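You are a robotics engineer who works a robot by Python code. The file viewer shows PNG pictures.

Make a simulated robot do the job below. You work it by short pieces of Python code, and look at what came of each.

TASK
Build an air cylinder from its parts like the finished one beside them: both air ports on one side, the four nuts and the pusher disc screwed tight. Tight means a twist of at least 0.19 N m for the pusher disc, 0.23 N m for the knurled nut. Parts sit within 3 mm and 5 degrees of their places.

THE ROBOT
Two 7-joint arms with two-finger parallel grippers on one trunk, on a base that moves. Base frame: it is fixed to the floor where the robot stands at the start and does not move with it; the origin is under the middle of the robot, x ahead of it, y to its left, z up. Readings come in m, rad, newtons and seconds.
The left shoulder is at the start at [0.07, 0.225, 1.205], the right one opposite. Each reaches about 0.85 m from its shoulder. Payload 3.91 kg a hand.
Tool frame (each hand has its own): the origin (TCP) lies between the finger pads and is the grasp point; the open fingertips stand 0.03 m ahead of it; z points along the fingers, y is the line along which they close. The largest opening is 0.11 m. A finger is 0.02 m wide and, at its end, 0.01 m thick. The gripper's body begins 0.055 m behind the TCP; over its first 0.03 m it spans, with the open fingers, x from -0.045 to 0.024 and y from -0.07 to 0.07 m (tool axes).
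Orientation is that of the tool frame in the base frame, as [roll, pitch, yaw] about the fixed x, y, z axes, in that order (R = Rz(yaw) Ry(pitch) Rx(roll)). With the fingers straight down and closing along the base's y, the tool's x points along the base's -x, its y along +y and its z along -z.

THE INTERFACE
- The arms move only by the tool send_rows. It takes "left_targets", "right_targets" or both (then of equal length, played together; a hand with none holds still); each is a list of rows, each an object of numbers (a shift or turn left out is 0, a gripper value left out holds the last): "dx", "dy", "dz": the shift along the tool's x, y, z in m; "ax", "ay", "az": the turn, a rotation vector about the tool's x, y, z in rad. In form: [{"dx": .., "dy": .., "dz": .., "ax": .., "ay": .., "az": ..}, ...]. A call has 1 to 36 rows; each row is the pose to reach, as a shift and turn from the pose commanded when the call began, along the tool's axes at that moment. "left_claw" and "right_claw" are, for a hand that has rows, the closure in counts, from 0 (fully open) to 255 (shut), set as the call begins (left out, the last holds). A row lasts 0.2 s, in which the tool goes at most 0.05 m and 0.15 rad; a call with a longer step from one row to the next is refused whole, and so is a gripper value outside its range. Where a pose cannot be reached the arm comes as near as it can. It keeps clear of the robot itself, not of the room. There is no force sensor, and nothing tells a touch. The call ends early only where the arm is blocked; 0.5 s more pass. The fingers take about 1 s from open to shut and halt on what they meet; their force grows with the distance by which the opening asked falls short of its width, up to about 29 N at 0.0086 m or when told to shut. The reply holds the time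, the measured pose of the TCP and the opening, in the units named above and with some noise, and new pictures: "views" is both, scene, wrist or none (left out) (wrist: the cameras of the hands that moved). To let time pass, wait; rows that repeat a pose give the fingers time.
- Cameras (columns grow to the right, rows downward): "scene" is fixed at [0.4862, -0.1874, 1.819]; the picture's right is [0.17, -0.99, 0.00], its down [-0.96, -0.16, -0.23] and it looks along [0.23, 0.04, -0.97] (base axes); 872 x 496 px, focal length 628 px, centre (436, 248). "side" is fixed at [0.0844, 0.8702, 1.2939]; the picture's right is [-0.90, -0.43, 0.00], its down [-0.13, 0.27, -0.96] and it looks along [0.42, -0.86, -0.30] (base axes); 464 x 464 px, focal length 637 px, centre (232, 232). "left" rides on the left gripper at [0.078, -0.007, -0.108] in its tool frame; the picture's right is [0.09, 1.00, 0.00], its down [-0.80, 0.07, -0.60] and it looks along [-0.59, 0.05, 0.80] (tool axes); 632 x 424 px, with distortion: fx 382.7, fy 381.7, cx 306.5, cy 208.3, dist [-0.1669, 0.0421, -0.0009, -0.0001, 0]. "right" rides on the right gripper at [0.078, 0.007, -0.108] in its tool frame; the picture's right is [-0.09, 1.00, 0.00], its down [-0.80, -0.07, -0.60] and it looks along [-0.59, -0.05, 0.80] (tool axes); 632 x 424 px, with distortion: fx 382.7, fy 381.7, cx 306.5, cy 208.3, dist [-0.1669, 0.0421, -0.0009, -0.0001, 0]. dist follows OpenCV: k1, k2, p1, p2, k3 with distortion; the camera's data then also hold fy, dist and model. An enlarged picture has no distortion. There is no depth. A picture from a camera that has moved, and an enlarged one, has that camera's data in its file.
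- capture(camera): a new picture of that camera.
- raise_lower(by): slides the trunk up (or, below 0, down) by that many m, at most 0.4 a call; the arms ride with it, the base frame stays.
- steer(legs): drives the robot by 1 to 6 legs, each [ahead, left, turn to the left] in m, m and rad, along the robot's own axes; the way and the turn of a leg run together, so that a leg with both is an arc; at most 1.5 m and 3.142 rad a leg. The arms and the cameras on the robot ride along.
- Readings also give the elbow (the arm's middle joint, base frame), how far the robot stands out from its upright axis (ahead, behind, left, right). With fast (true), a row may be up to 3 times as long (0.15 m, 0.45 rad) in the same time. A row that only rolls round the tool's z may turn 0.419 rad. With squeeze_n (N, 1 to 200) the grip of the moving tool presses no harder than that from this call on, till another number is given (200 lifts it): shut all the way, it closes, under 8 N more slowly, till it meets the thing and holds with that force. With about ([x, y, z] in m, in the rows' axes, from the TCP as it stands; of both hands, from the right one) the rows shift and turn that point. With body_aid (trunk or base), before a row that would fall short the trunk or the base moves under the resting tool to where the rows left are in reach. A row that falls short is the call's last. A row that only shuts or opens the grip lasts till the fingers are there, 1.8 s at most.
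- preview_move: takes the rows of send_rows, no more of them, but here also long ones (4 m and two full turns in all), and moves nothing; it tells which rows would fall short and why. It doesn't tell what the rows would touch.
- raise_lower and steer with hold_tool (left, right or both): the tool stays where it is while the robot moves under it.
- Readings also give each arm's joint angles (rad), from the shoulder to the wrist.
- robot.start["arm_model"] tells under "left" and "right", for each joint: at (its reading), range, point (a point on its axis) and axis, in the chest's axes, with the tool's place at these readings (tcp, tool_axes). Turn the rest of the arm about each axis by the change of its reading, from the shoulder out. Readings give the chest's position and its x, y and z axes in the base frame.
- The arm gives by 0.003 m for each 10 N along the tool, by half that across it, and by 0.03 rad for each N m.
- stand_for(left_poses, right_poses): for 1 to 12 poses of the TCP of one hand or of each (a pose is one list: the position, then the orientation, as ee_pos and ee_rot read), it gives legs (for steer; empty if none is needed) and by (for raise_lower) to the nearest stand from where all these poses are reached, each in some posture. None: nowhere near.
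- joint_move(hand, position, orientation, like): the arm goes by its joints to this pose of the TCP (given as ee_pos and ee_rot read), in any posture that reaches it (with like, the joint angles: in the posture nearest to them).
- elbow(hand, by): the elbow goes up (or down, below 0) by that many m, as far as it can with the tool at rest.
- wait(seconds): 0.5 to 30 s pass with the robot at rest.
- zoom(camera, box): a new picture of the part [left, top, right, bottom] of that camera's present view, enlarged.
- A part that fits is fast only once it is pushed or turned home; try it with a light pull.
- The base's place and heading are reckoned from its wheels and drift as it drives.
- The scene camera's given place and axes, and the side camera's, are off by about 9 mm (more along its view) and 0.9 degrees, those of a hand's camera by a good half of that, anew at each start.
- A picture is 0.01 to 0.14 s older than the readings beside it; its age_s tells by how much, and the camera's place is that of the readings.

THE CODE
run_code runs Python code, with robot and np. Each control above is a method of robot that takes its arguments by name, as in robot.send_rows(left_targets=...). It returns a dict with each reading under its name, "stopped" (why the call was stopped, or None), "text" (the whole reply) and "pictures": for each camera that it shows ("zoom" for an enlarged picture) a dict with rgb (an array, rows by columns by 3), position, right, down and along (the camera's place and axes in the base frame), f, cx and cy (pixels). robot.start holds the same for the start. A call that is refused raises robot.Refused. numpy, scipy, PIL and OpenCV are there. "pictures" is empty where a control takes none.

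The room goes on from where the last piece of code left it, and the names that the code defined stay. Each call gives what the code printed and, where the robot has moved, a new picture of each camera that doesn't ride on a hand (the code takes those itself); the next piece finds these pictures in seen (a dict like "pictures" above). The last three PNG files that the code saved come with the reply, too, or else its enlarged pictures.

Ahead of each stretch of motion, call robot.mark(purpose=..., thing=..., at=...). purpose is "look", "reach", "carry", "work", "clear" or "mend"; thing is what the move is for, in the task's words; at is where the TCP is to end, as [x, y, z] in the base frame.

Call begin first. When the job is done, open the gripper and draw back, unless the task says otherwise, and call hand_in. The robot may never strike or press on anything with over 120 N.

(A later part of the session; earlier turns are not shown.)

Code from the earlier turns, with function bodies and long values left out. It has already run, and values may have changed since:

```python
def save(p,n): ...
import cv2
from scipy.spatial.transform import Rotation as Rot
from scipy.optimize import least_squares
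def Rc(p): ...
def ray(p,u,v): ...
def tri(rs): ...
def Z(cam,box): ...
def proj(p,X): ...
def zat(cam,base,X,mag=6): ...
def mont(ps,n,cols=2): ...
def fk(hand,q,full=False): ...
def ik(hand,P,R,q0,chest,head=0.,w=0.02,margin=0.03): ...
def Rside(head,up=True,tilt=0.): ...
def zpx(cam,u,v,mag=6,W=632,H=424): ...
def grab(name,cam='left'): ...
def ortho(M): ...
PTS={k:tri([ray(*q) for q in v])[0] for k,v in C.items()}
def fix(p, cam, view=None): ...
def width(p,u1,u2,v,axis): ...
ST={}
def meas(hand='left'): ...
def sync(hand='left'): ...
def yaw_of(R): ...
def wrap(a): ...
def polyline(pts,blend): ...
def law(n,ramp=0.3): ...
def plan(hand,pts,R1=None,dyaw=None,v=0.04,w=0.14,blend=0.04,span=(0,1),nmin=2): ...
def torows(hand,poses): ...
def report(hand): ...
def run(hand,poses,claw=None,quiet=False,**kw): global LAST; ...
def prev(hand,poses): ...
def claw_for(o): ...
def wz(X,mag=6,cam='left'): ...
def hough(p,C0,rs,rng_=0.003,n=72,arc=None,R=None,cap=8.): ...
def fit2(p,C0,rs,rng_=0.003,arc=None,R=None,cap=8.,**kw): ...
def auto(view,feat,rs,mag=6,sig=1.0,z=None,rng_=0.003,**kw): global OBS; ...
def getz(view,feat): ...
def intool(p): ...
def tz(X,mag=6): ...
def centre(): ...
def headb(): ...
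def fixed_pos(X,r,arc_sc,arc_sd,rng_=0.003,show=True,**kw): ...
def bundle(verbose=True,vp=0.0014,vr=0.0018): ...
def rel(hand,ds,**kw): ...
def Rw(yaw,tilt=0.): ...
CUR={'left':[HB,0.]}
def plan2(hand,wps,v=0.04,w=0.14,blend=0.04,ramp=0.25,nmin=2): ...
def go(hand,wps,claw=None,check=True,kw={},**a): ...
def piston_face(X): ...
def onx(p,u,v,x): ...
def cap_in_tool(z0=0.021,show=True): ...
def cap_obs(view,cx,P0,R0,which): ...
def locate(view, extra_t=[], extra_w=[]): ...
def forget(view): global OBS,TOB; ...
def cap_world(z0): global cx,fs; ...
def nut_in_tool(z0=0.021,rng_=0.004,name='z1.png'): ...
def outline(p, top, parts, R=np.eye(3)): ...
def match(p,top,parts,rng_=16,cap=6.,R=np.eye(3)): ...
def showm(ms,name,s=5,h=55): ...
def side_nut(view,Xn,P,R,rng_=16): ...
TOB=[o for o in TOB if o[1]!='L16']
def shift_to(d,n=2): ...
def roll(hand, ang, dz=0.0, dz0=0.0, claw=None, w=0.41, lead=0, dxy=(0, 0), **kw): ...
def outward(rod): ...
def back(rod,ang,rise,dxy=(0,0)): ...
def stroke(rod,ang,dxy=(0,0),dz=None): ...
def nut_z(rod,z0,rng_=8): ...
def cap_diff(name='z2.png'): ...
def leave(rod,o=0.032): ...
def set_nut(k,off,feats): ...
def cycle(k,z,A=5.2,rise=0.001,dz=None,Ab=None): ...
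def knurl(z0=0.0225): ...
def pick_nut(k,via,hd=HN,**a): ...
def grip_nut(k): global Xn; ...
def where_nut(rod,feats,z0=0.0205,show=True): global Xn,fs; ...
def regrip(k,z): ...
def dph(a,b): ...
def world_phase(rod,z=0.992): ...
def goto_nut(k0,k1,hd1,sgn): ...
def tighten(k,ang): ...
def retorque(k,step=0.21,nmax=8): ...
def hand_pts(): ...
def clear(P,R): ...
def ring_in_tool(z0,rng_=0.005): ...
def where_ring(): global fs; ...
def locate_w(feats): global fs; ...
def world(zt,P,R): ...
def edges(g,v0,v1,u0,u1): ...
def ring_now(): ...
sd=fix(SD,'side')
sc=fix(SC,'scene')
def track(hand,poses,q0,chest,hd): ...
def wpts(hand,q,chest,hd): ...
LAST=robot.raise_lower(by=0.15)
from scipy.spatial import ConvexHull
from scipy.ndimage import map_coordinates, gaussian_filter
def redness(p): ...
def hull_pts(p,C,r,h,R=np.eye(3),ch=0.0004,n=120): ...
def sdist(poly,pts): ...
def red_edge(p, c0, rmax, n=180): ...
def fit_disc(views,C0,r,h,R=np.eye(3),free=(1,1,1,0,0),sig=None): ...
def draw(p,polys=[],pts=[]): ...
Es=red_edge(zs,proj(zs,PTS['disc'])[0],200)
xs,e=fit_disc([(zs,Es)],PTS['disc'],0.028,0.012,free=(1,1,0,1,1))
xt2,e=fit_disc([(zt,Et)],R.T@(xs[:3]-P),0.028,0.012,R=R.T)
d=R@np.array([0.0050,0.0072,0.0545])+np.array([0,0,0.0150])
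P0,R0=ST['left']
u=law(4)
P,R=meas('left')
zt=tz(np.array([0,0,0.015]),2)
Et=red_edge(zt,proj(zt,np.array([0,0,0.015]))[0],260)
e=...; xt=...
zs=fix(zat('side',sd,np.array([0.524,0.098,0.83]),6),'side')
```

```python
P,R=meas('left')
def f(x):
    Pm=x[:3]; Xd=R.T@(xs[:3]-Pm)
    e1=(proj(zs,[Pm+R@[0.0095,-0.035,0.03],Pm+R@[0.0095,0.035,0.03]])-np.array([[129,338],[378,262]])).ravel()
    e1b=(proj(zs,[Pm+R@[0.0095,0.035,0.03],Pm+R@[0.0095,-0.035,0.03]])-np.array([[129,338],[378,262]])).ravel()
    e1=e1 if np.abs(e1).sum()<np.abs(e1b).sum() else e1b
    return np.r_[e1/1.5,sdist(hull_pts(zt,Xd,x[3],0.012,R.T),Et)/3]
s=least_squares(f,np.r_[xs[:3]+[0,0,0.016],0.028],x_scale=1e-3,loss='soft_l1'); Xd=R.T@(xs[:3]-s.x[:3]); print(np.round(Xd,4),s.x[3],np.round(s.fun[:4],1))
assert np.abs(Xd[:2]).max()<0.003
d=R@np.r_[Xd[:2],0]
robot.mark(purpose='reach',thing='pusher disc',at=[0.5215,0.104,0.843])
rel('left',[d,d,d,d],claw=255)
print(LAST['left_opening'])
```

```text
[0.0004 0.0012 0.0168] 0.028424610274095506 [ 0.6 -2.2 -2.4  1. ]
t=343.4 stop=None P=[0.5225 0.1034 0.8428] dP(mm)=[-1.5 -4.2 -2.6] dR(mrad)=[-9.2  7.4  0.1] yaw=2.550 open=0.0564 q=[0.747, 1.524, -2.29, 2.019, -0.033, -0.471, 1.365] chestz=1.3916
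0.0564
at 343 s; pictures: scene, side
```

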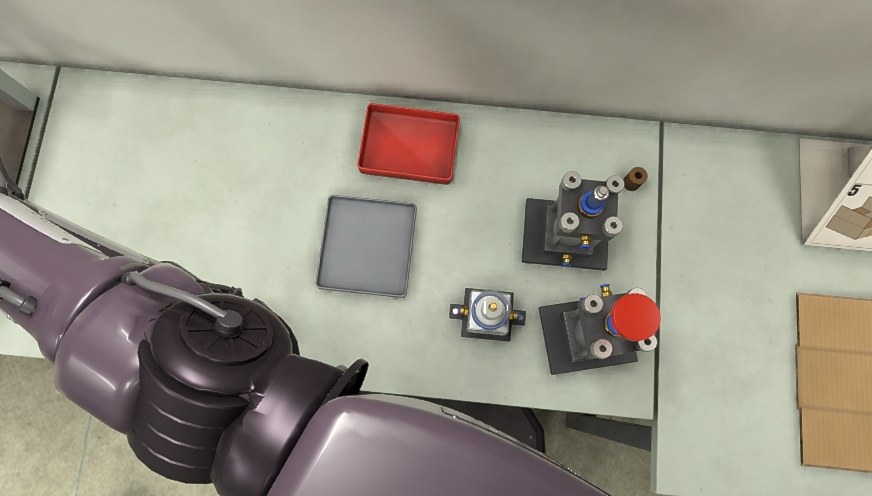

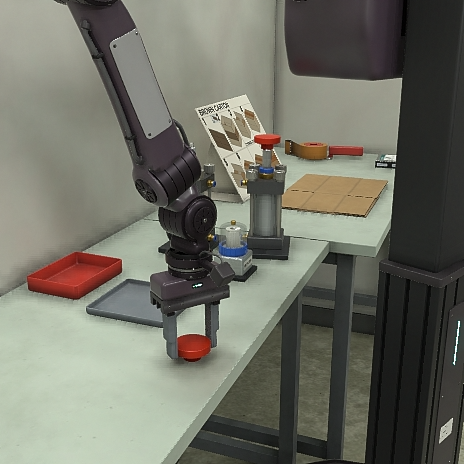

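```python
a=Z('scene',[760,110,872,270]); b=Z('side',[180,85,300,215]); za=fix(a,'scene'); zb=fix(b,'side')
mont([a,b],'z1.png'); print(a['rgb'].shape,b['rgb'].shape)
ch=np.array(LAST['chest position']); qR=np.array(LAST['right_joint angles'])
sync('right'); Prod=np.array([0.7698,-0.3555,1.013])
from scipy.spatial.transform import Slerp
def line(hand,P1,R1,n):
    P0,R0=ST[hand]; sl=Slerp([0,1],Rot.from_matrix([R0,R1])); return [(P0+(P1-P0)*k,sl(k).as_matrix()) for k in law(n)]
for up_ in (True,False):
  for h_ in(1.4,1.1):
    Rr=Rside(h_,up_,0); Pt=Prod-Rr[:,2]*0.07+[0,0,0.06]
    print(up_,h_,'angle',np.linalg.norm(Rot.from_matrix(ST['right'][1].T@Rr).as_rotvec())); prev('right',line('right',Pt,Rr,30)+[(Prod-Rr[:,2]*0.012,Rr)])
```

```text
(496, 872, 3) (464, 464, 3)
True 1.4 angle 1.9974642590839211
31 rows: right hand would fall short: row 16, 17, 18, 19, 20, 21, 22, 23, 24, 25, 26, 27, 28, 29, 30, 31 (row 16: joint 1, 7 at its end (1 is at the shoulder); short by 0.011 m and 0.052 rad; another posture of the arm reaches the last pose; with body_aid the robot looks for a place from which the rows are in reach)
True 1.1 angle 2.169419571244276
31 rows: right hand would fall short: row 15, 16, 17, 18, 19, 20, 21, 22, 23, 24, 25, 26, 27, 28, 29, 30, 31 (row 15: joint 1, 7 at its end (1 is at the shoulder); short by 0.017 m and 0.087 rad; another posture of the arm reaches the last pose; with body_aid the robot looks for a place from which the rows are in reach)
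False 1.4 angle 2.195327037868036
31 rows: right hand would fall short: row 21, 22, 23, 24, 25, 26, 27, 28, 29, 30, 31 (row 21: joint 1 at its end (1 is at the shoulder); short by 0.005 m and 0.035 rad; another posture of the arm reaches the last pose; with body_aid the robot looks for a place from which the rows are in reach)
False 1.1 angle 2.021463197778174
31 rows: every row is in reach
at 343 s; pictures: scene, side, z1.png
```

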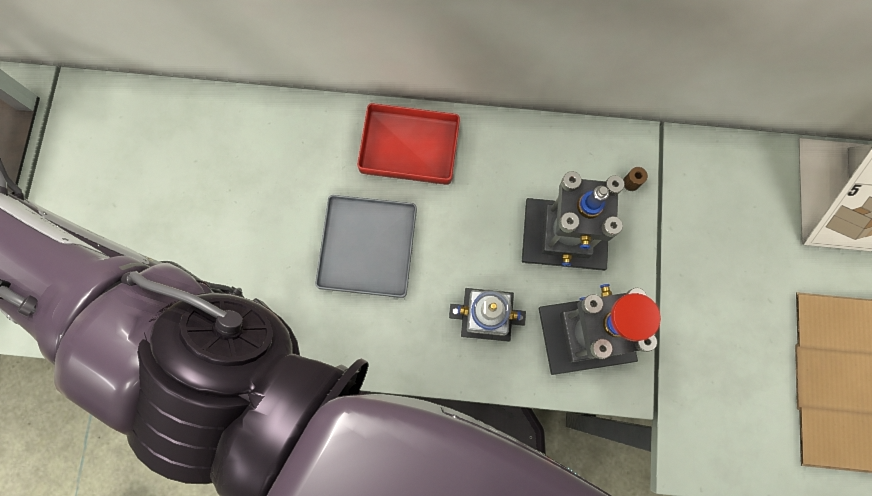

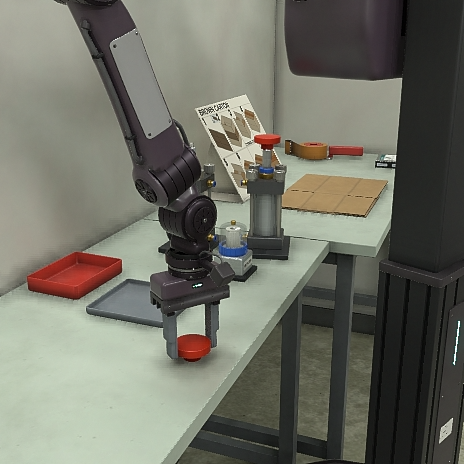

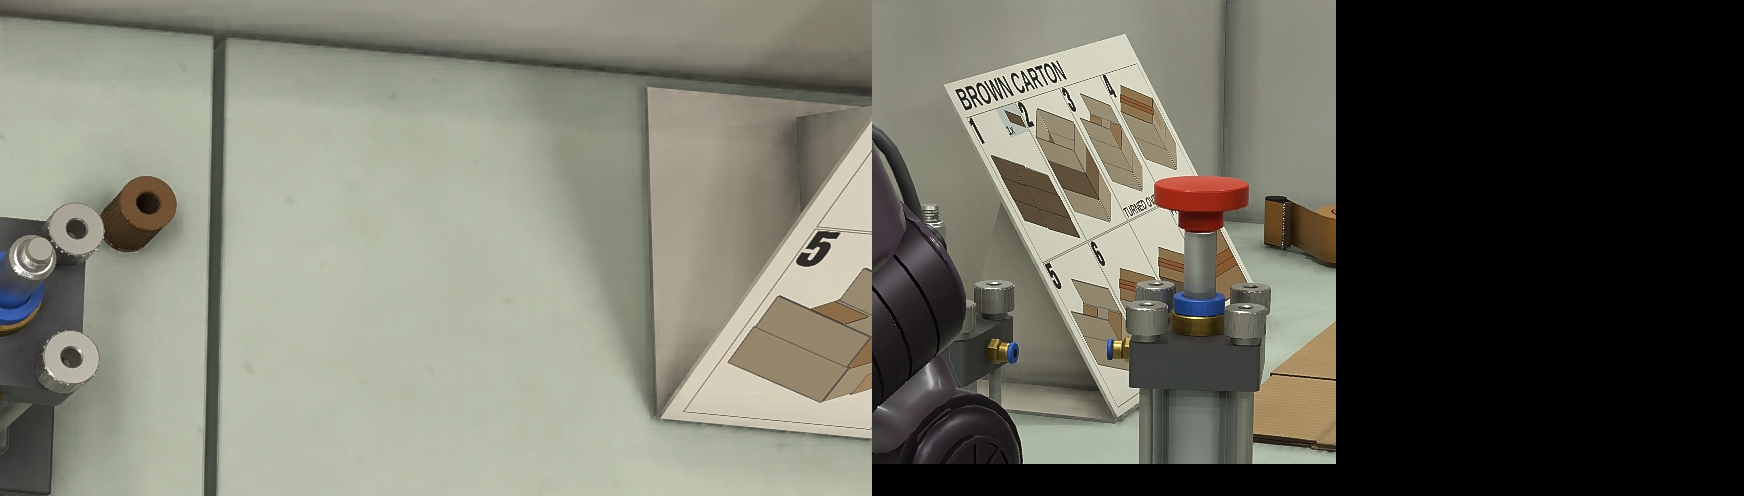

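```python
hd=-0.337; Rz=Rot.from_euler('z',hd).as_matrix()
print(tri([ray(za,660,417),ray(zb,1116-872,420)]))
def body_pts(P,R):
    X=[[x,y,z] for x in(-0.01,0.01) for y in(-0.065,0.065) for z in(0.03,-0.02)]+[[x,y,z] for x in(-0.045,0.024) for y in(-0.07,0,0.07) for z in(-0.055,-0.085)]+[[0.11,y,z] for y in(-0.02,0.03) for z in(-0.10,-0.14)]+[[x,y,z] for x in(-0.05,0.05) for y in(-0.05,0.05) for z in(-0.19,-0.27)]
    return P+np.array(X)@R.T
def clr(X):
    out=[]
    for c,r,top in(((0.61,-0.408),0.06,1.062),((0.77,-0.3555),0.055,0.993),((0.77,-0.3555),0.01,1.045)):
        dh=np.maximum(np.linalg.norm(X[:,:2]-c,axis=1)-r,0); dv=np.maximum(X[:,2]-top,0); out.append(np.hypot(dh,dv).min())
    return out+[0.92-X[:,0].max(),X[:,2].min()]
HR=1.45; Rr=Rside(HR,True,0)
for back,upz in((0.085,0.10),(0.10,0.05),(0.10,0.12)):
    Pp=Prod-Rr[:,2]*back+[0,0,upz]
    q1,ep,er=ik('right',Pp,Rr,np.array([0.95,0.6,-1.6,1.25,-0.2,1.05,-2.3]),ch,hd); print(back,upz,np.round(q1,2),ep,er)
    for k in np.linspace(0,1,11):
        P,R,pts,_=fk('right',qR+(q1-qR)*k,True); P=Rz@P+ch; R=Rz@R
        print('  ',round(k,1),np.round(P,3),'z',np.round(R[:,2],2),'elbow',np.round(Rz@pts[3]+ch,2),np.round(clr(body_pts(P,R)),3))
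```

```text
(array([ 0.8191, -0.7463,  0.8047]), [np.float64(0.00013565833691690256), np.float64(0.000135658336916763)])
0.085 0.1 [ 1.07  0.79 -1.59  1.36 -0.24  1.18 -2.3 ] 4.244387747493797e-06 1.2199389103818694e-05
   0.0 [ 0.564 -0.666  1.28 ] z [ 0. -0. -1.] elbow [ 0.27 -0.71  1.55] [0.233 0.361 0.362 0.291 1.25 ]
   0.1 [ 0.573 -0.677  1.263] z [ 0.12  0.21 -0.97] elbow [ 0.25 -0.72  1.52] [0.234 0.363 0.365 0.307 1.219]
   0.2 [ 0.588 -0.682  1.245] z [ 0.24  0.4  -0.88] elbow [ 0.23 -0.73  1.48] [0.23  0.362 0.366 0.277 1.196]
   0.3 [ 0.607 -0.68   1.224] z [ 0.35  0.56 -0.75] elbow [ 0.22 -0.74  1.44] [0.216 0.351 0.359 0.248 1.187]
   0.4 [ 0.631 -0.669  1.203] z [ 0.43  0.68 -0.59] elbow [ 0.23 -0.74  1.4 ] [0.191 0.324 0.337 0.217 1.165]
   0.5 [ 0.658 -0.648  1.182] z [ 0.47  0.77 -0.43] elbow [ 0.25 -0.75  1.36] [0.16  0.281 0.301 0.192 1.125]
   0.6 [ 0.686 -0.617  1.163] z [ 0.47  0.84 -0.28] elbow [ 0.27 -0.74  1.33] [0.133 0.229 0.253 0.181 1.094]
   0.7 [ 0.713 -0.578  1.147] z [ 0.42  0.89 -0.15] elbow [ 0.31 -0.74  1.3 ] [0.123 0.175 0.201 0.15  1.078]
   0.8 [ 0.735 -0.532  1.134] z [ 0.35  0.94 -0.06] elbow [ 0.35 -0.73  1.29] [0.128 0.131 0.152 0.116 1.054]
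   0.9 [ 0.751 -0.484  1.123] z [ 0.25  0.97 -0.01] elbow [ 0.39 -0.72  1.28] [0.082 0.109 0.114 0.102 1.049]
   1.0 [ 0.76  -0.44   1.113] z [0.12 0.99 0.  ] elbow [ 0.43 -0.71  1.28] [0.048 0.113 0.095 0.092 1.063]
0.1 0.05 [ 1.02  0.72 -1.64  1.19 -0.23  1.27 -2.38] 3.677120445464224e-06 3.522251387019325e-05
   0.0 [ 0.564 -0.666  1.28 ] z [ 0. -0. -1.] elbow [ 0.27 -0.71  1.55] [0.233 0.361 0.362 0.291 1.25 ]
   0.1 [ 0.574 -0.679  1.262] z [ 0.12  0.23 -0.97] elbow [ 0.25 -0.72  1.51] [0.236 0.364 0.366 0.307 1.217]
   0.2 [ 0.589 -0.688  1.241] z [ 0.25  0.43 -0.87] elbow [ 0.23 -0.73  1.47] [0.232 0.364 0.369 0.277 1.191]
   0.3 [ 0.608 -0.689  1.217] z [ 0.37  0.59 -0.72] elbow [ 0.23 -0.74  1.43] [0.218 0.352 0.362 0.248 1.178]
   0.4 [ 0.631 -0.682  1.189] z [ 0.45  0.7  -0.55] elbow [ 0.23 -0.74  1.39] [0.193 0.324 0.34  0.217 1.15 ]
   0.5 [ 0.657 -0.663  1.161] z [ 0.49  0.78 -0.39] elbow [ 0.25 -0.74  1.35] [0.162 0.281 0.305 0.193 1.102]
   0.6 [ 0.685 -0.632  1.134] z [ 0.49  0.84 -0.24] elbow [ 0.28 -0.74  1.31] [0.138 0.227 0.259 0.181 1.066]
   0.7 [ 0.711 -0.592  1.11 ] z [ 0.44  0.89 -0.12] elbow [ 0.31 -0.74  1.29] [0.13  0.172 0.21  0.154 1.042]
   0.8 [ 0.733 -0.545  1.09 ] z [ 0.37  0.93 -0.03] elbow [ 0.36 -0.72  1.27] [0.109 0.122 0.162 0.12  1.009]
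   0.9 [ 0.749 -0.497  1.075] z [0.26 0.97 0.01] elbow [ 0.4  -0.71  1.26] [0.054 0.085 0.12  0.105 1.   ]
   1.0 [ 0.758 -0.455  1.063] z [ 0.12  0.99 -0.  ] elbow [ 0.44 -0.69  1.27] [0.027 0.072 0.086 0.094 1.013]
0.1 0.12 [ 1.1   0.84 -1.58  1.39 -0.26  1.2  -2.28] 5.362472734077323e-06 1.637178250981411e-05
   0.0 [ 0.564 -0.666  1.28 ] z [ 0. -0. -1.] elbow [ 0.27 -0.71  1.55] [0.233 0.361 0.362 0.291 1.25 ]
   0.1 [ 0.573 -0.676  1.265] z [ 0.12  0.21 -0.97] elbow [ 0.25 -0.72  1.52] [0.235 0.364 0.365 0.307 1.221]
   0.2 [ 0.587 -0.68   1.248] z [ 0.24  0.4  -0.89] elbow [ 0.23 -0.73  1.48] [0.231 0.364 0.368 0.278 1.2  ]
   0.3 [ 0.606 -0.678  1.23 ] z [ 0.35  0.55 -0.76] elbow [ 0.22 -0.74  1.44] [0.219 0.354 0.361 0.249 1.192]
   0.4 [ 0.629 -0.668  1.211] z [ 0.43  0.68 -0.6 ] elbow [ 0.23 -0.74  1.4 ] [0.196 0.329 0.341 0.219 1.173]
   0.5 [ 0.655 -0.649  1.193] z [ 0.47  0.77 -0.44] elbow [ 0.24 -0.75  1.37] [0.166 0.288 0.307 0.195 1.136]
   0.6 [ 0.683 -0.621  1.176] z [ 0.46  0.84 -0.28] elbow [ 0.27 -0.75  1.33] [0.14  0.24  0.261 0.184 1.107]
   0.7 [ 0.71  -0.584  1.162] z [ 0.42  0.89 -0.16] elbow [ 0.3  -0.74  1.31] [0.129 0.189 0.211 0.152 1.093]
   0.8 [ 0.732 -0.541  1.151] z [ 0.35  0.94 -0.06] elbow [ 0.34 -0.74  1.3 ] [0.136 0.149 0.165 0.119 1.072]
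   0.9 [ 0.748 -0.496  1.142] z [ 0.24  0.97 -0.01] elbow [ 0.38 -0.73  1.29] [0.103 0.131 0.132 0.105 1.068]
   1.0 [ 0.758 -0.455  1.133] z [0.12 0.99 0.  ] elbow [ 0.42 -0.72  1.29] [0.063 0.136 0.116 0.094 1.083]
at 343 s; pictures: none, as the robot has not moved
```

```python
Pp=Prod-Rr[:,2]*0.09+[0,0,0.07]
q1,ep,er=ik('right',Pp,Rr,np.array([1.0,0.7,-1.6,1.25,-0.2,1.15,-2.3]),ch,hd)
robot.mark(purpose='reach',thing='piston rod (to hold it against turning)',at=[float(v) for v in Prod-Rr[:,2]*0.012])
LAST=robot.joint_move(hand='right',position=[float(v) for v in Pp],orientation=[float(v) for v in Rot.from_matrix(Rr).as_euler('xyz')],like=[float(v) for v in q1])
print(LAST['text']); ST['right']=(Pp,Rr)
pr=robot.capture(camera='right')['pictures']['right']; save(pr,'z2.png')
a=zat('side',sd,np.array([0.77,-0.40,1.06]),4); b=zat('scene',sc,np.array([0.77,-0.40,1.06]),4); mont([a,b],'z1.png')
print(meas('right'))
```

```text
time_s: 349.8
left_ee_pos: [0.5243, 0.1041, 0.8419]
left_ee_rot: [-3.128, 0.002, 2.549]
left_opening: 0.0564
left_joint angles: [0.747, 1.527, -2.292, 2.019, -0.03, -0.469, 1.361]
left_elbow: [0.567, 0.2477, 1.3612]
right_ee_pos: [0.7596, -0.4441, 1.0831]
right_ee_rot: [1.497, -1.569, 3.094]
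right_opening: 0.1096
right_joint angles: [1.054, 0.763, -1.651, 1.302, -0.169, 1.211, -2.306]
right_elbow: [0.4359, -0.7033, 1.2778]
trunk travel left (down, up): [-0.886, 0.054]
robot x, y, heading: [0.3171, -0.2228, -0.337]
stands out: [0.588, 0.265, 0.591, 0.485]
chest position: [0.3241, -0.2201, 1.3909]
chest axes: [[0.9431, -0.3326, -0.0027], [0.3326, 0.9431, -0.0006], [0.0027, -0.0003, 1.0]]
(array([ 0.7589, -0.4432,  1.0828]), array([[-0.0029,  0.9926,  0.1212],
       [-0.001 , -0.1212,  0.9926],
       [ 1.    ,  0.0027,  0.0014]]))
at 350 s; pictures: scene, side, z2.png, z1.png
```

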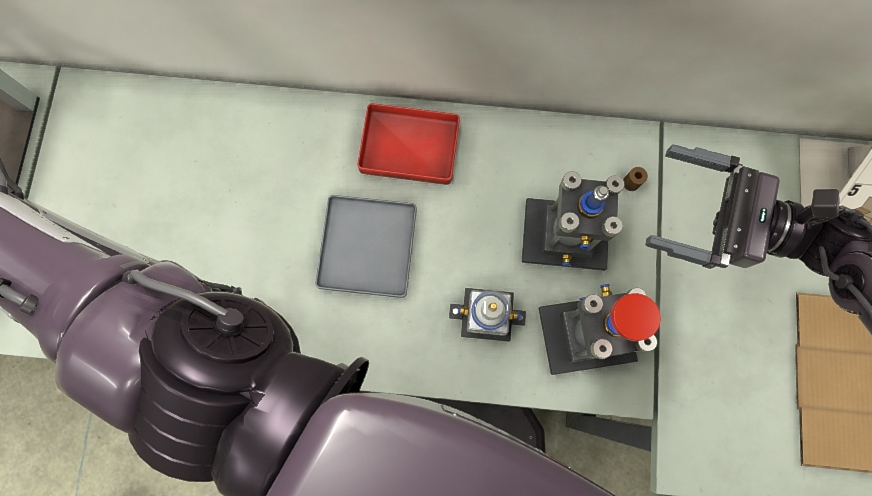

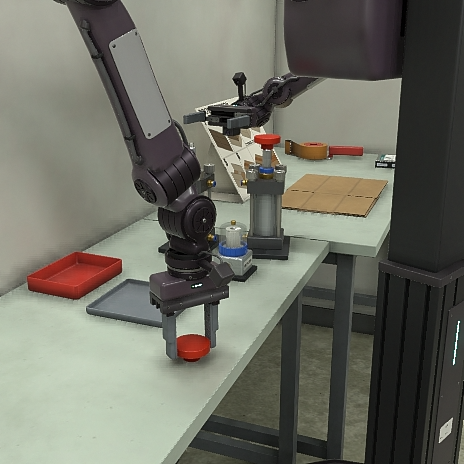

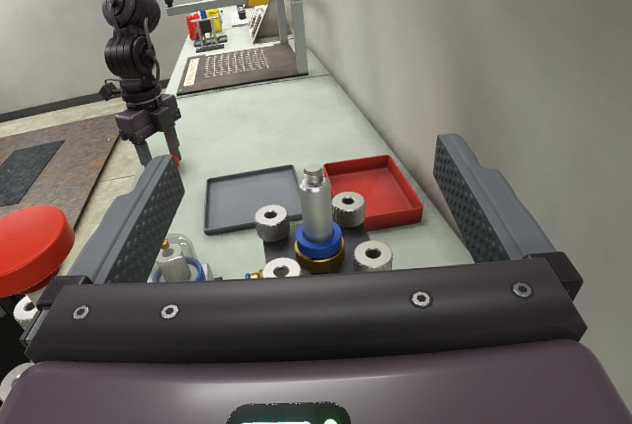

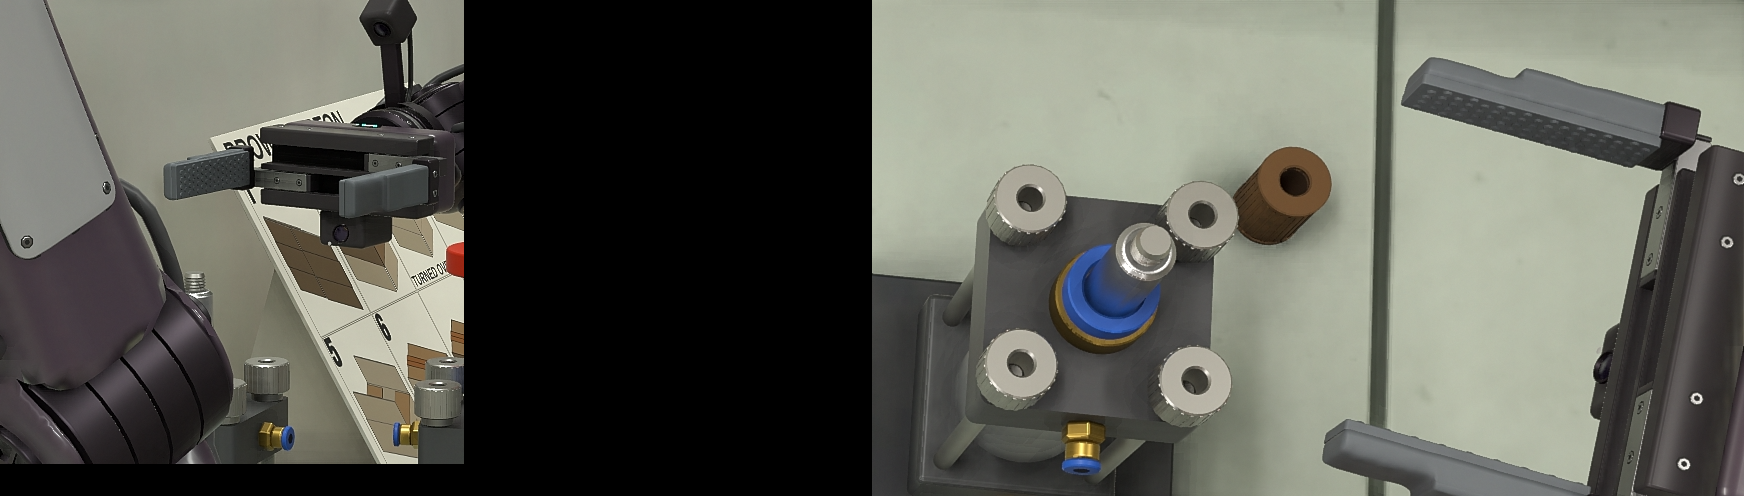

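```python
za=fix(a,'side'); zb=fix(b,'scene'); P,R=meas('right'); o=0.0548
T={'a':[0.0095,o,0.03],'b':[-0.0095,o,0.03],'c':[0.0095,-o,0.03],'d':[-0.0095,-o,0.03]}
obs=[(zb,'a',(547,84)),(zb,'b',(530,104)),(zb,'c',(473,421)),(za,'a',(175,166)),(za,'b',(175,199)),(za,'c',(340,182)),(za,'d',(340,214))]
f=lambda x:np.concatenate([proj(p,P+x+R@T[k])[0]-uv for p,k,uv in obs])
s=least_squares(f,np.zeros(3),x_scale=1e-3,loss='soft_l1'); print(np.round(s.x*1000,1),np.round(s.fun,1)); PRm=P+s.x
print('rod in tool',np.round(R.T@(Prod-PRm),4))
# right camera, nominal
zr=zpx('right',318,215,3); 
fs=[]
for k in('nNL','nFL','nFR'):
    F=fit2(zr,PTS[k],(0.005,0.0052),0.008,cap=4); fs.append((k,F)); print(k,np.round((F['C']-PTS[k])*1000,1),F['score'])
X=[PTS['ptip'],PTS['nNL'],PTS['nFL'],PTS['nFR']]
mont([draw(zr,[],[proj(zr,np.array(X)),np.array([F['uv'] for k,F in fs])]),draw(zb,[],[proj(zb,PRm+np.array(list(T.values()))@R.T),proj(zb,np.array(X))])],'z1.png')
```

```text
[-0.6 -0.  -0.7] [ 2.2  0.3 -3.   2.4 -0.  -3.7  1.2 -0.4  1.8 -0.  -2.4 -1.3 -2.4  1.4]
rod in tool [-0.0693  0.0006  0.0884]
nNL [0.8 3.2 0. ] 0.9957772217917932
nFL [0.4 3.3 0. ] 0.9799059958783434
nFR [-0.1  2.8  0. ] 0.9901581007411819
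at 350 s; pictures: z1.png
```

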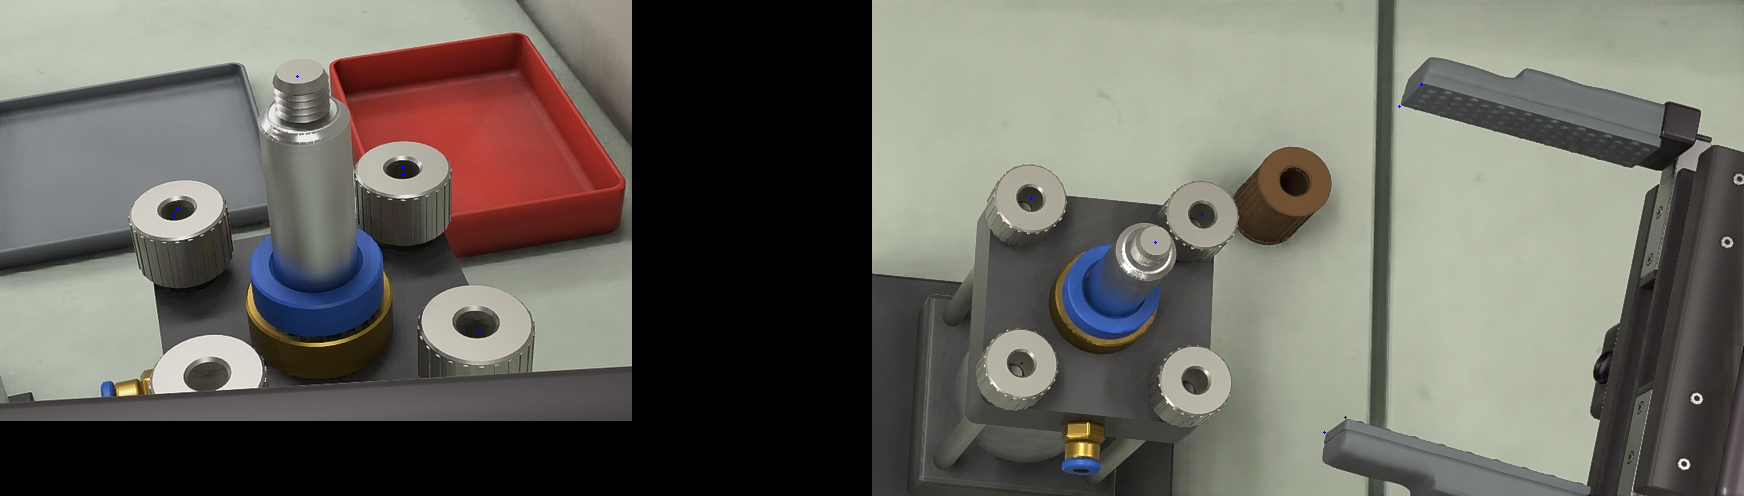

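```python
P,R=meas('right'); d=(Prod-Rr[:,2]*0.014)-PRm
P0,R0=ST['right']; u=law(6)
run('right',[(P0+np.r_[d[:2]*k,d[2]*min(1,k*1.15)],R0) for k in u],claw=claw_for(0.034),quiet=True); print(LAST['right_ee_pos'],LAST['right_opening'],LAST['stopped'],LAST['right_joint angles'])
pr=robot.capture(camera='right')['pictures']['right']; zr=zpx('right',318,150,2.2)
a=zat('side',sd,np.array([0.77,-0.37,1.01]),6); b=zat('scene',sc,np.array([0.77,-0.37,1.01]),6); mont([a,b],'z1.png'); save(zr,'z2.png')
```

```text
[0.7684, -0.3701, 1.0128] 0.0337 None [0.944, 0.527, -1.688, 1.114, -0.098, 1.157, -2.351]
at 351 s; pictures: scene, side, z1.png, z2.png
```

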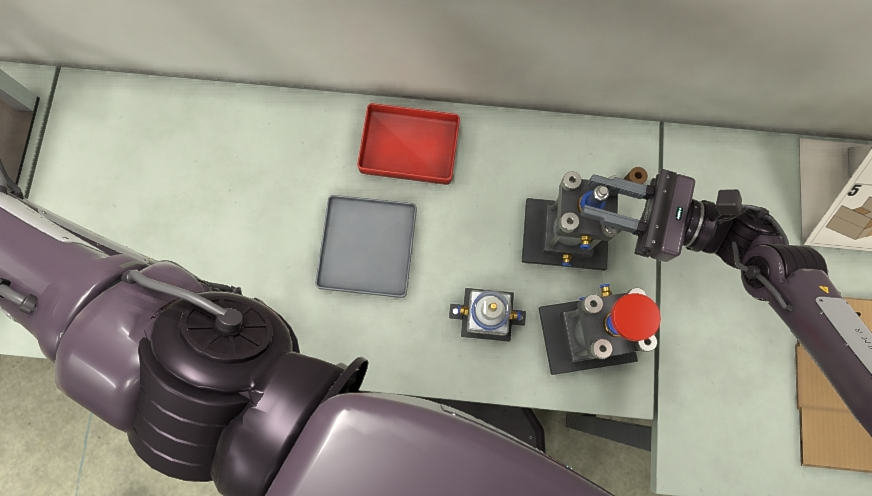

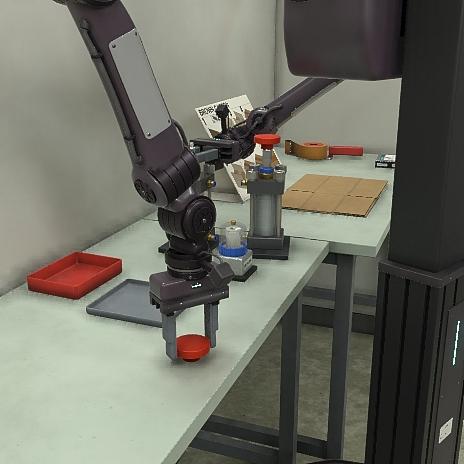

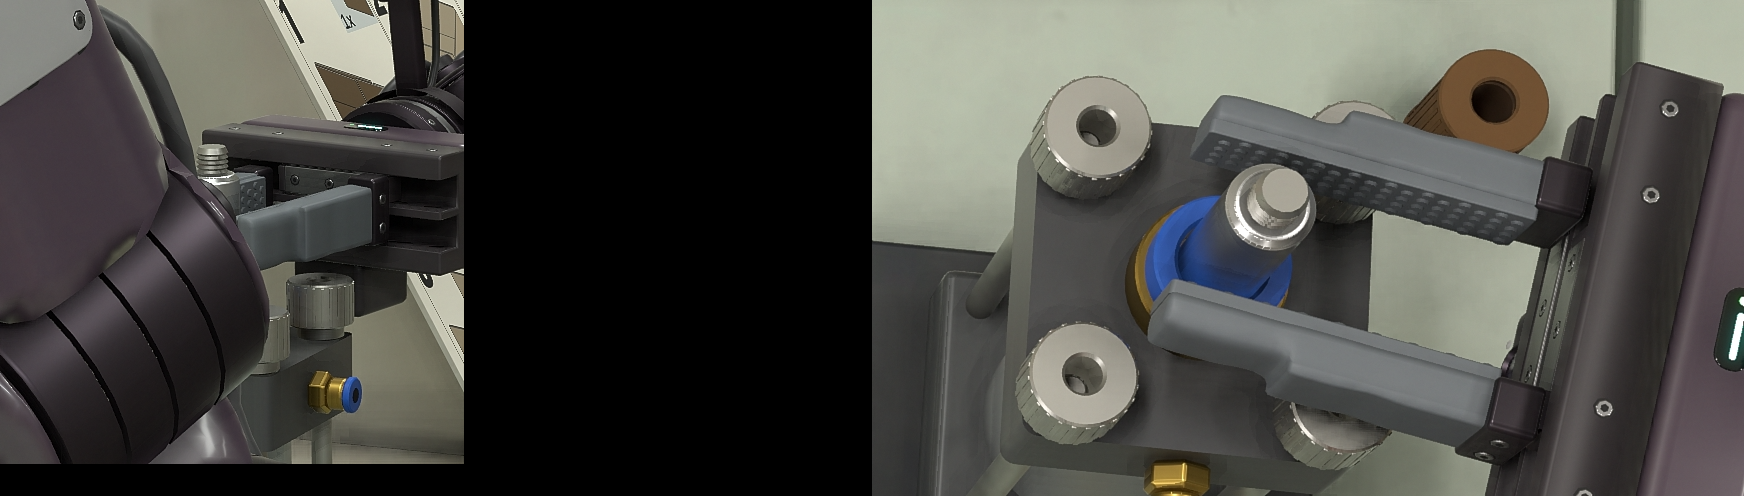

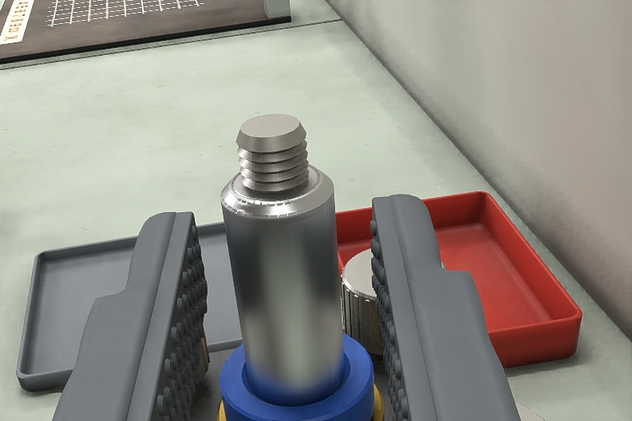

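```python
P,R=meas('right')
def toolpic(p,P,R):
    q=dict(p); q['position']=R.T@(np.array(p['position'])-P); q['right'],q['down'],q['along']=(R.T@ortho(Rc(p))).T; return q
zrt=toolpic(zr,P,R)
def onx(r,x): o,d=r; return o+d*(x-o[0])/d[0]
def onzz(r,z): o,d=r; return o+d*(z-o[2])/d[2]
A=onx(ray(zrt,193,212),0.0095);B=onx(ray(zrt,372,198),0.0095); A2=onx(ray(zrt,150,421),0.0095);B2=onx(ray(zrt,413,421),0.0095); print(A,B,A2,B2)
for (u1,v1,u2,v2) in((223,215,334,207),(240,345,343,337)):
    a1=onzz(ray(zrt,u1,v1),0.014);a2=onzz(ray(zrt,u2,v2),0.014); print((a1+a2)/2,a2[1]-a1[1])
print(onzz(ray(zrt,272,125),0.014))
```

```text
[ 0.0095 -0.0175  0.0271] [0.0095 0.0163 0.027 ] [ 0.0095 -0.0174 -0.0313] [ 0.0095  0.0163 -0.0345]
[ 0.015  -0.0006  0.014 ] 0.01904915797020523
[-0.0128 -0.0008  0.014 ] 0.01984016149222354
[ 0.0303 -0.0001  0.014 ]
at 351 s; pictures: none, as the robot has not moved
```

```python
P,R=meas('left'); zt=tz(np.array([0,0,0.015]),2); Et=red_edge(zt,proj(zt,np.array([0,0,0.015]))[0],260)
xt,e=fit_disc([(zt,Et)],np.array([0,0,0.015]),0.0284,0.012,R=R.T); print('disc in tool',np.round(xt,4),e); DT0=xt.copy()
ST['left']=(P,R); CUR['left']=[2.55,0.]
robot.mark(purpose='carry',thing='pusher disc',at=[0.770,-0.3555,1.087])
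ok=go('left',[(P+[0,0,0.09],2.55,0),(np.array([0.68,-0.05,1.07]),2.55,0),(np.array([0.762,-0.31,1.125]),2.55,0),(np.array([0.770,-0.3555,1.102]),2.55,0)],blend=0.06)
print(LAST['text'])
a=zat('side',sd,np.array([0.77,-0.3555,1.05]),6); b=zat('scene',sc,np.array([0.77,-0.3555,1.05]),6); zr=zpx('right',318,100,2.2); pl=grab('D2'); mont([a,b,zr,pl],'z1.png')
```

```text
disc in tool [ 0.0007 -0.0003  0.0157  0.0284  0.012 ] 0.1488158123174962
t=356.6 stop=None P=[ 0.767  -0.3569  1.1024] dP(mm)=[-3.  -1.4  0.4] dR(mrad)=[1.2 0.4 0.5] yaw=2.550 open=0.0564 q=[1.799, 0.239, -1.932, 1.632, -1.25, 0.195, 2.704] chestz=1.3914
time_s: 356.6
left_ee_pos: [0.7688, -0.3564, 1.1021]
left_ee_rot: [3.142, 0.002, 2.549]
left_opening: 0.0564
left_joint angles: [1.799, 0.239, -1.932, 1.632, -1.25, 0.195, 2.704]
left_elbow: [0.7506, -0.0809, 1.4504]
right_ee_pos: [0.7696, -0.3723, 1.012]
right_ee_rot: [-0.605, -1.57, -1.082]
right_opening: 0.0337
right_joint angles: [0.935, 0.531, -1.667, 1.119, -0.14, 1.15, -2.388]
right_elbow: [0.4703, -0.6546, 1.2291]
left joints allow a turn about the tool's z of: [6.109, -0.349]
trunk travel left (down, up): [-0.886, 0.054]
robot x, y, heading: [0.3171, -0.2228, -0.337]
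stands out: [0.574, 0.265, 0.346, 0.43]
chest position: [0.3269, -0.2235, 1.3914]
chest axes: [[0.9431, -0.3326, -0.0047], [0.3326, 0.9431, 0.0006], [0.0042, -0.0022, 1.0]]
at 357 s; pictures: scene, side, z1.png
```

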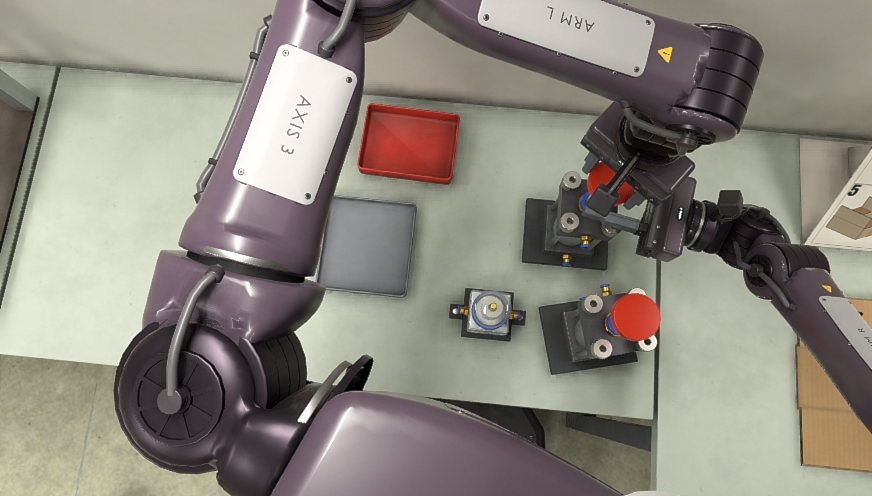

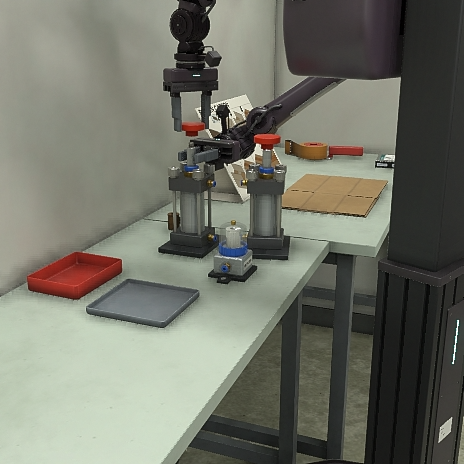

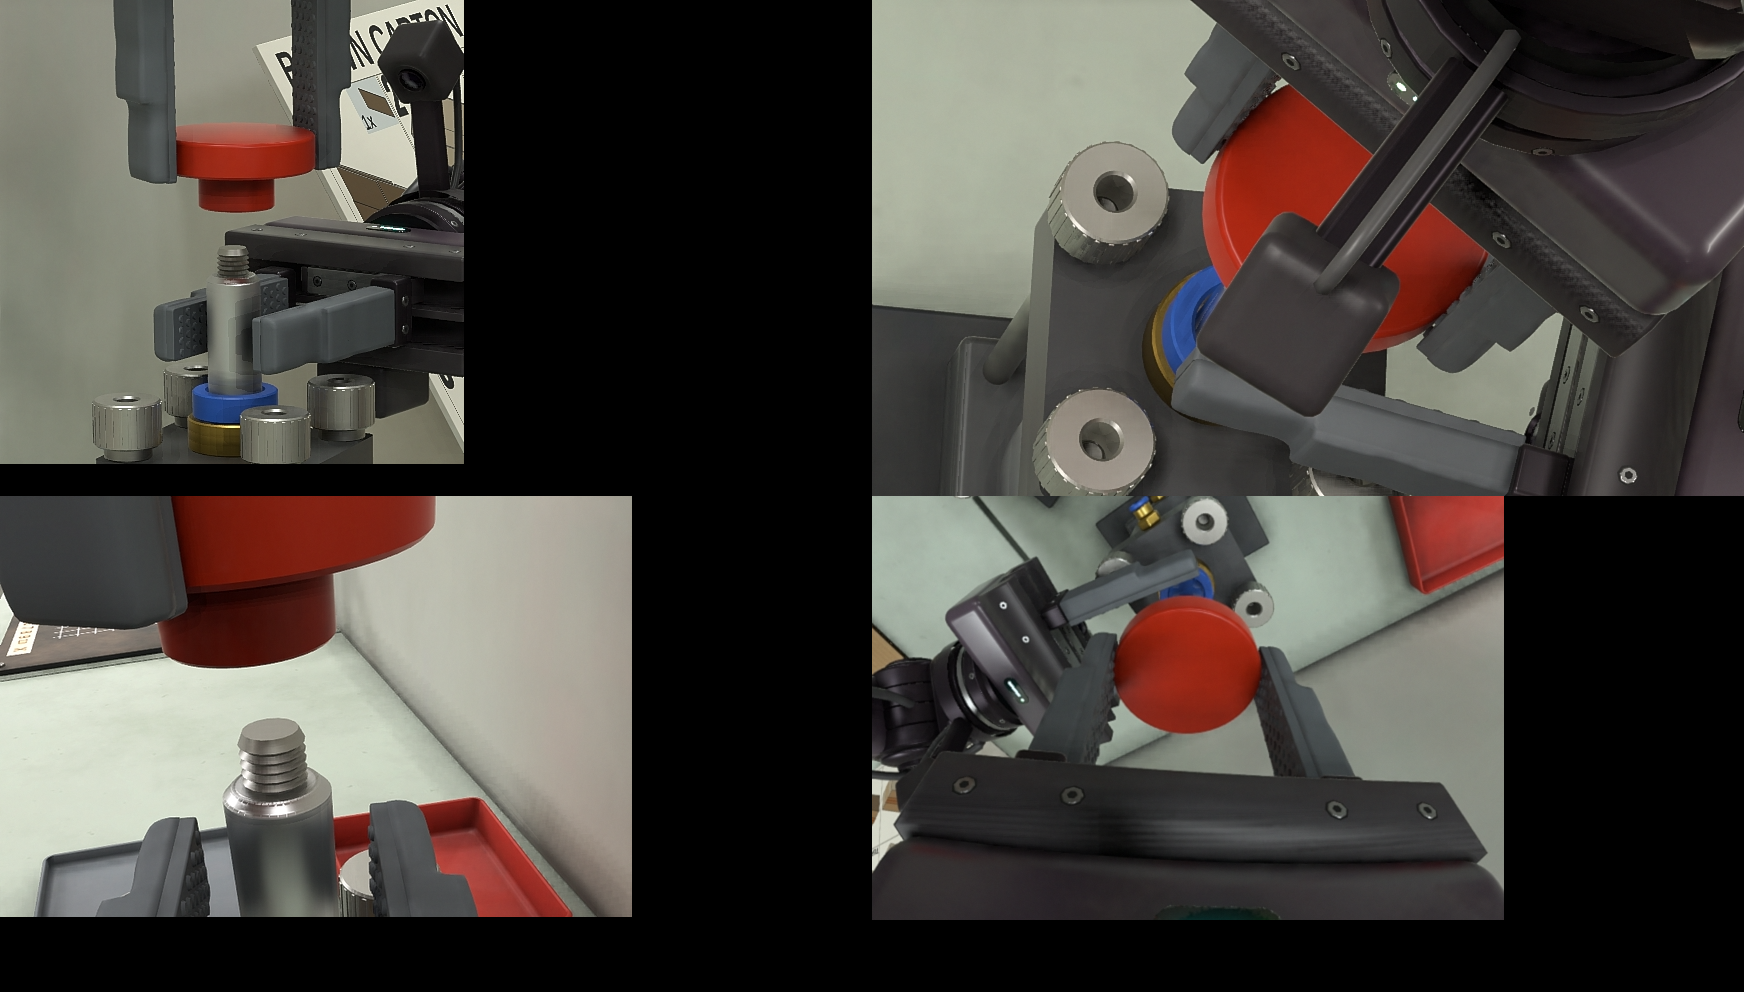

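```python
P,R=meas('right'); zrt=toolpic(zr,P,R)
A=onx(ray(zrt,195,321),0.0095);B=onx(ray(zrt,371,307),0.0095); print(A,B)
a1=onzz(ray(zrt,225,318),0.0145);a2=onzz(ray(zrt,333,310),0.0145); print((a1+a2)/2,a2[1]-a1[1])
dy=(a1[1]+a2[1])/2-(A[1]+B[1])/2; print('dy',dy); assert abs(dy)<0.001
robot.mark(purpose='reach',thing='piston rod (to hold it against turning)',at=[0.769,-0.371,1.012])
LAST=robot.send_rows(right_targets=[{}],right_claw=255,squeeze_n=200); print(LAST['right_opening'],LAST['right_ee_pos'],LAST['stopped'])
a=zat('side',sd,np.array([0.77,-0.3555,1.05]),6); b=zat('scene',sc,np.array([0.77,-0.3555,1.05]),6); zr=zpx('right',318,100,2.2); mont([a,zr],'z1.png')
```

```text
[ 0.0095 -0.0178  0.0274] [0.0095 0.0166 0.0274]
[ 0.0161 -0.0005  0.0145] 0.019100954711468596
dy 6.012394963544453e-05
0.0194 [0.7695, -0.372, 1.0123] None
at 358 s; pictures: scene, side, z1.png
```

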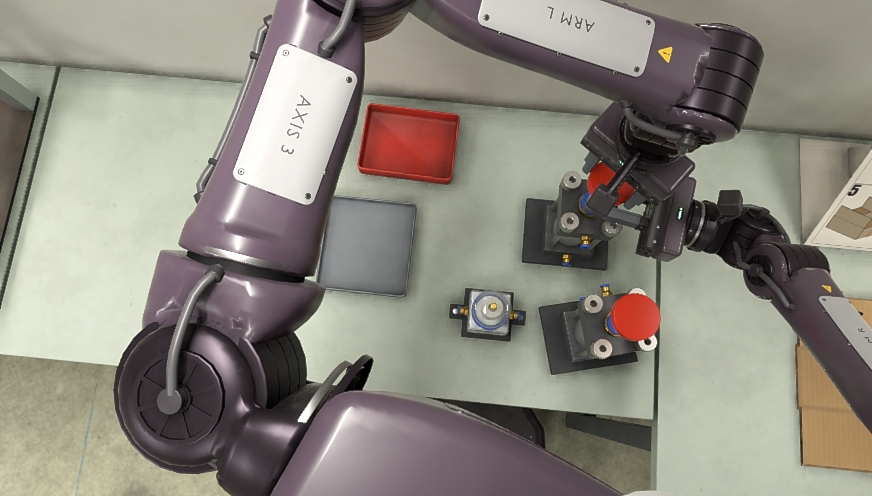

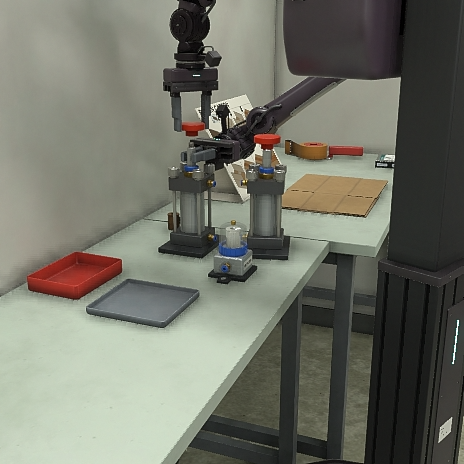

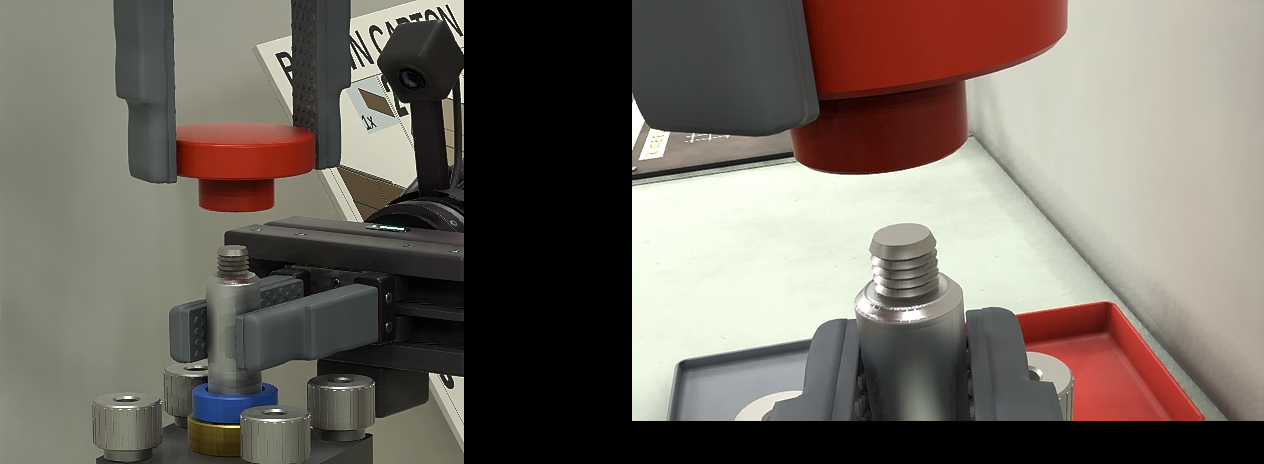

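```python
def red_bound(p,thr=0.35):
    red=redness(p); m=(red>thr).astype(np.uint8); m=cv2.morphologyEx(m,cv2.MORPH_OPEN,np.ones((3,3),np.uint8))
    cs,_=cv2.findContours(m,cv2.RETR_EXTERNAL,cv2.CHAIN_APPROX_NONE); return [c[:,0].astype(float) for c in cs if len(c)>60]
def sil(p,C,r=0.0284,h=0.0122,rh=0.0137,H=0.0258,R=np.eye(3)):
    return [hull_pts(p,C,r,h,R),hull_pts(p,C+R@[0,0,-h+0.002],rh,H-h+0.002,R)]
def sil_edges(p,polys,w=6,step=3):
    im=gaussian_filter(p['rgb'].astype(float),(0.6,0.6,0)); red=redness(p); Hh,W=red.shape; out=[]
    for i,poly in enumerate(polys):
        q=np.r_[poly,poly[:1]]; s=np.r_[0,np.cumsum(np.linalg.norm(np.diff(q,axis=0),axis=1))]; t=np.arange(0,s[-1],step)
        g=lambda t:np.stack([np.interp(t%s[-1],s,q[:,k]) for k in(0,1)],1)
        A=g(t); T=g(t+1)-g(t-1); T/=np.linalg.norm(T,axis=1)[:,None]; N=np.stack([T[:,1],-T[:,0]],1)
        for a_,n_ in zip(A,N):
            if min(sdist(pp,a_[None])[0] for j,pp in enumerate(polys) if j!=i)<3: continue
            ss=np.arange(-w,w+.01,0.25); qq=a_+np.outer(ss,n_)
            if qq.min()<1 or qq[:,0].max()>W-2 or qq[:,1].max()>Hh-2: continue
            v=map_coordinates(red,[qq[:,1],qq[:,0]],order=1)
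            if not(v[0]>0.5 and v[-1]<0.25): continue
            col=np.stack([map_coordinates(im[...,j],[qq[:,1],qq[:,0]],order=1) for j in range(3)],1)
            gr=np.linalg.norm(np.gradient(col,axis=0),axis=1); k=gr.argmax()
            if k<5 or k>len(ss)-6: continue
            ww=gr[k-5:k+6]**2; out.append(a_+n_*(ss[k-5:k+6]@ww/ww.sum()))
    return np.array(out)
def fit_sil(ps,C0,free=(1,1,1,0,0,0,0),x0=None,ws=(14,6,3),wt=None):
    x=np.r_[C0,DIM] if x0 is None else np.array(x0); free=np.array(free,bool); wt=wt or [1]*len(ps)
    for w in ws:
        Es=[sil_edges(p,sil(p,x[:3],*x[3:]),w) for p in ps]
        def f(y):
            z=x.copy(); z[free]=y; return np.concatenate([k*np.min([sdist(pl,E) for pl in sil(p,z[:3],*z[3:])],0) for p,E,k in zip(ps,Es,wt) if len(E)])
        s=least_squares(f,x[free],loss='cauchy',f_scale=0.7,x_scale=1e-3); x[free]=s.x
    return x,Es,np.median(np.abs(s.fun))
DIM=[0.0284,0.0122,0.0137,0.0258]
za=fix(a,'side'); zb=fix(b,'scene')
P,R=locate_w(['nNL','nFL']); zt=tz(np.array([0,0,0.015]),2); Et=red_edge(zt,proj(zt,np.array([0,0,0.015]))[0],260)
xt,e=fit_disc([(zt,Et)],np.array([0,0,0.015]),0.0284,0.012,R=R.T); print('disc in tool',np.round(xt,4),e); Cw=P+R@xt[:3]; print('by wrist',np.round(Cw,4),np.round(P,4))
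x,Es,e=fit_sil([za,zb],Cw,free=(1,1,1,0,0,1,1)); print('side+scene',np.round(x,4),e)
mont([draw(p,sil(p,x[:3],*x[3:]),[E,proj(p,PTS['ptip'])]) for p,E in zip([za,zb],Es)],'z1.png')
```

```text
tmp nNL moved mm [-1.48 -0.89  0.  ] r 5.13 score 0.99
tmp nFL moved mm [-1.34 -0.92  0.  ] r 5.14 score 0.99
tmp corr [ 0.1 -0.1 -0.   1.4  0.9 -0.1] maxres 0.2
disc in tool [ 0.0006 -0.0002  0.0159  0.0284  0.012 ] 0.20197582154386495
by wrist [ 0.7676 -0.356   1.0866] [ 0.7683 -0.3562  1.1024]
side+scene [ 0.7681 -0.356   1.0857  0.0284  0.0122  0.0136  0.0261] 0.38936723453643796
at 358 s; pictures: z1.png
```

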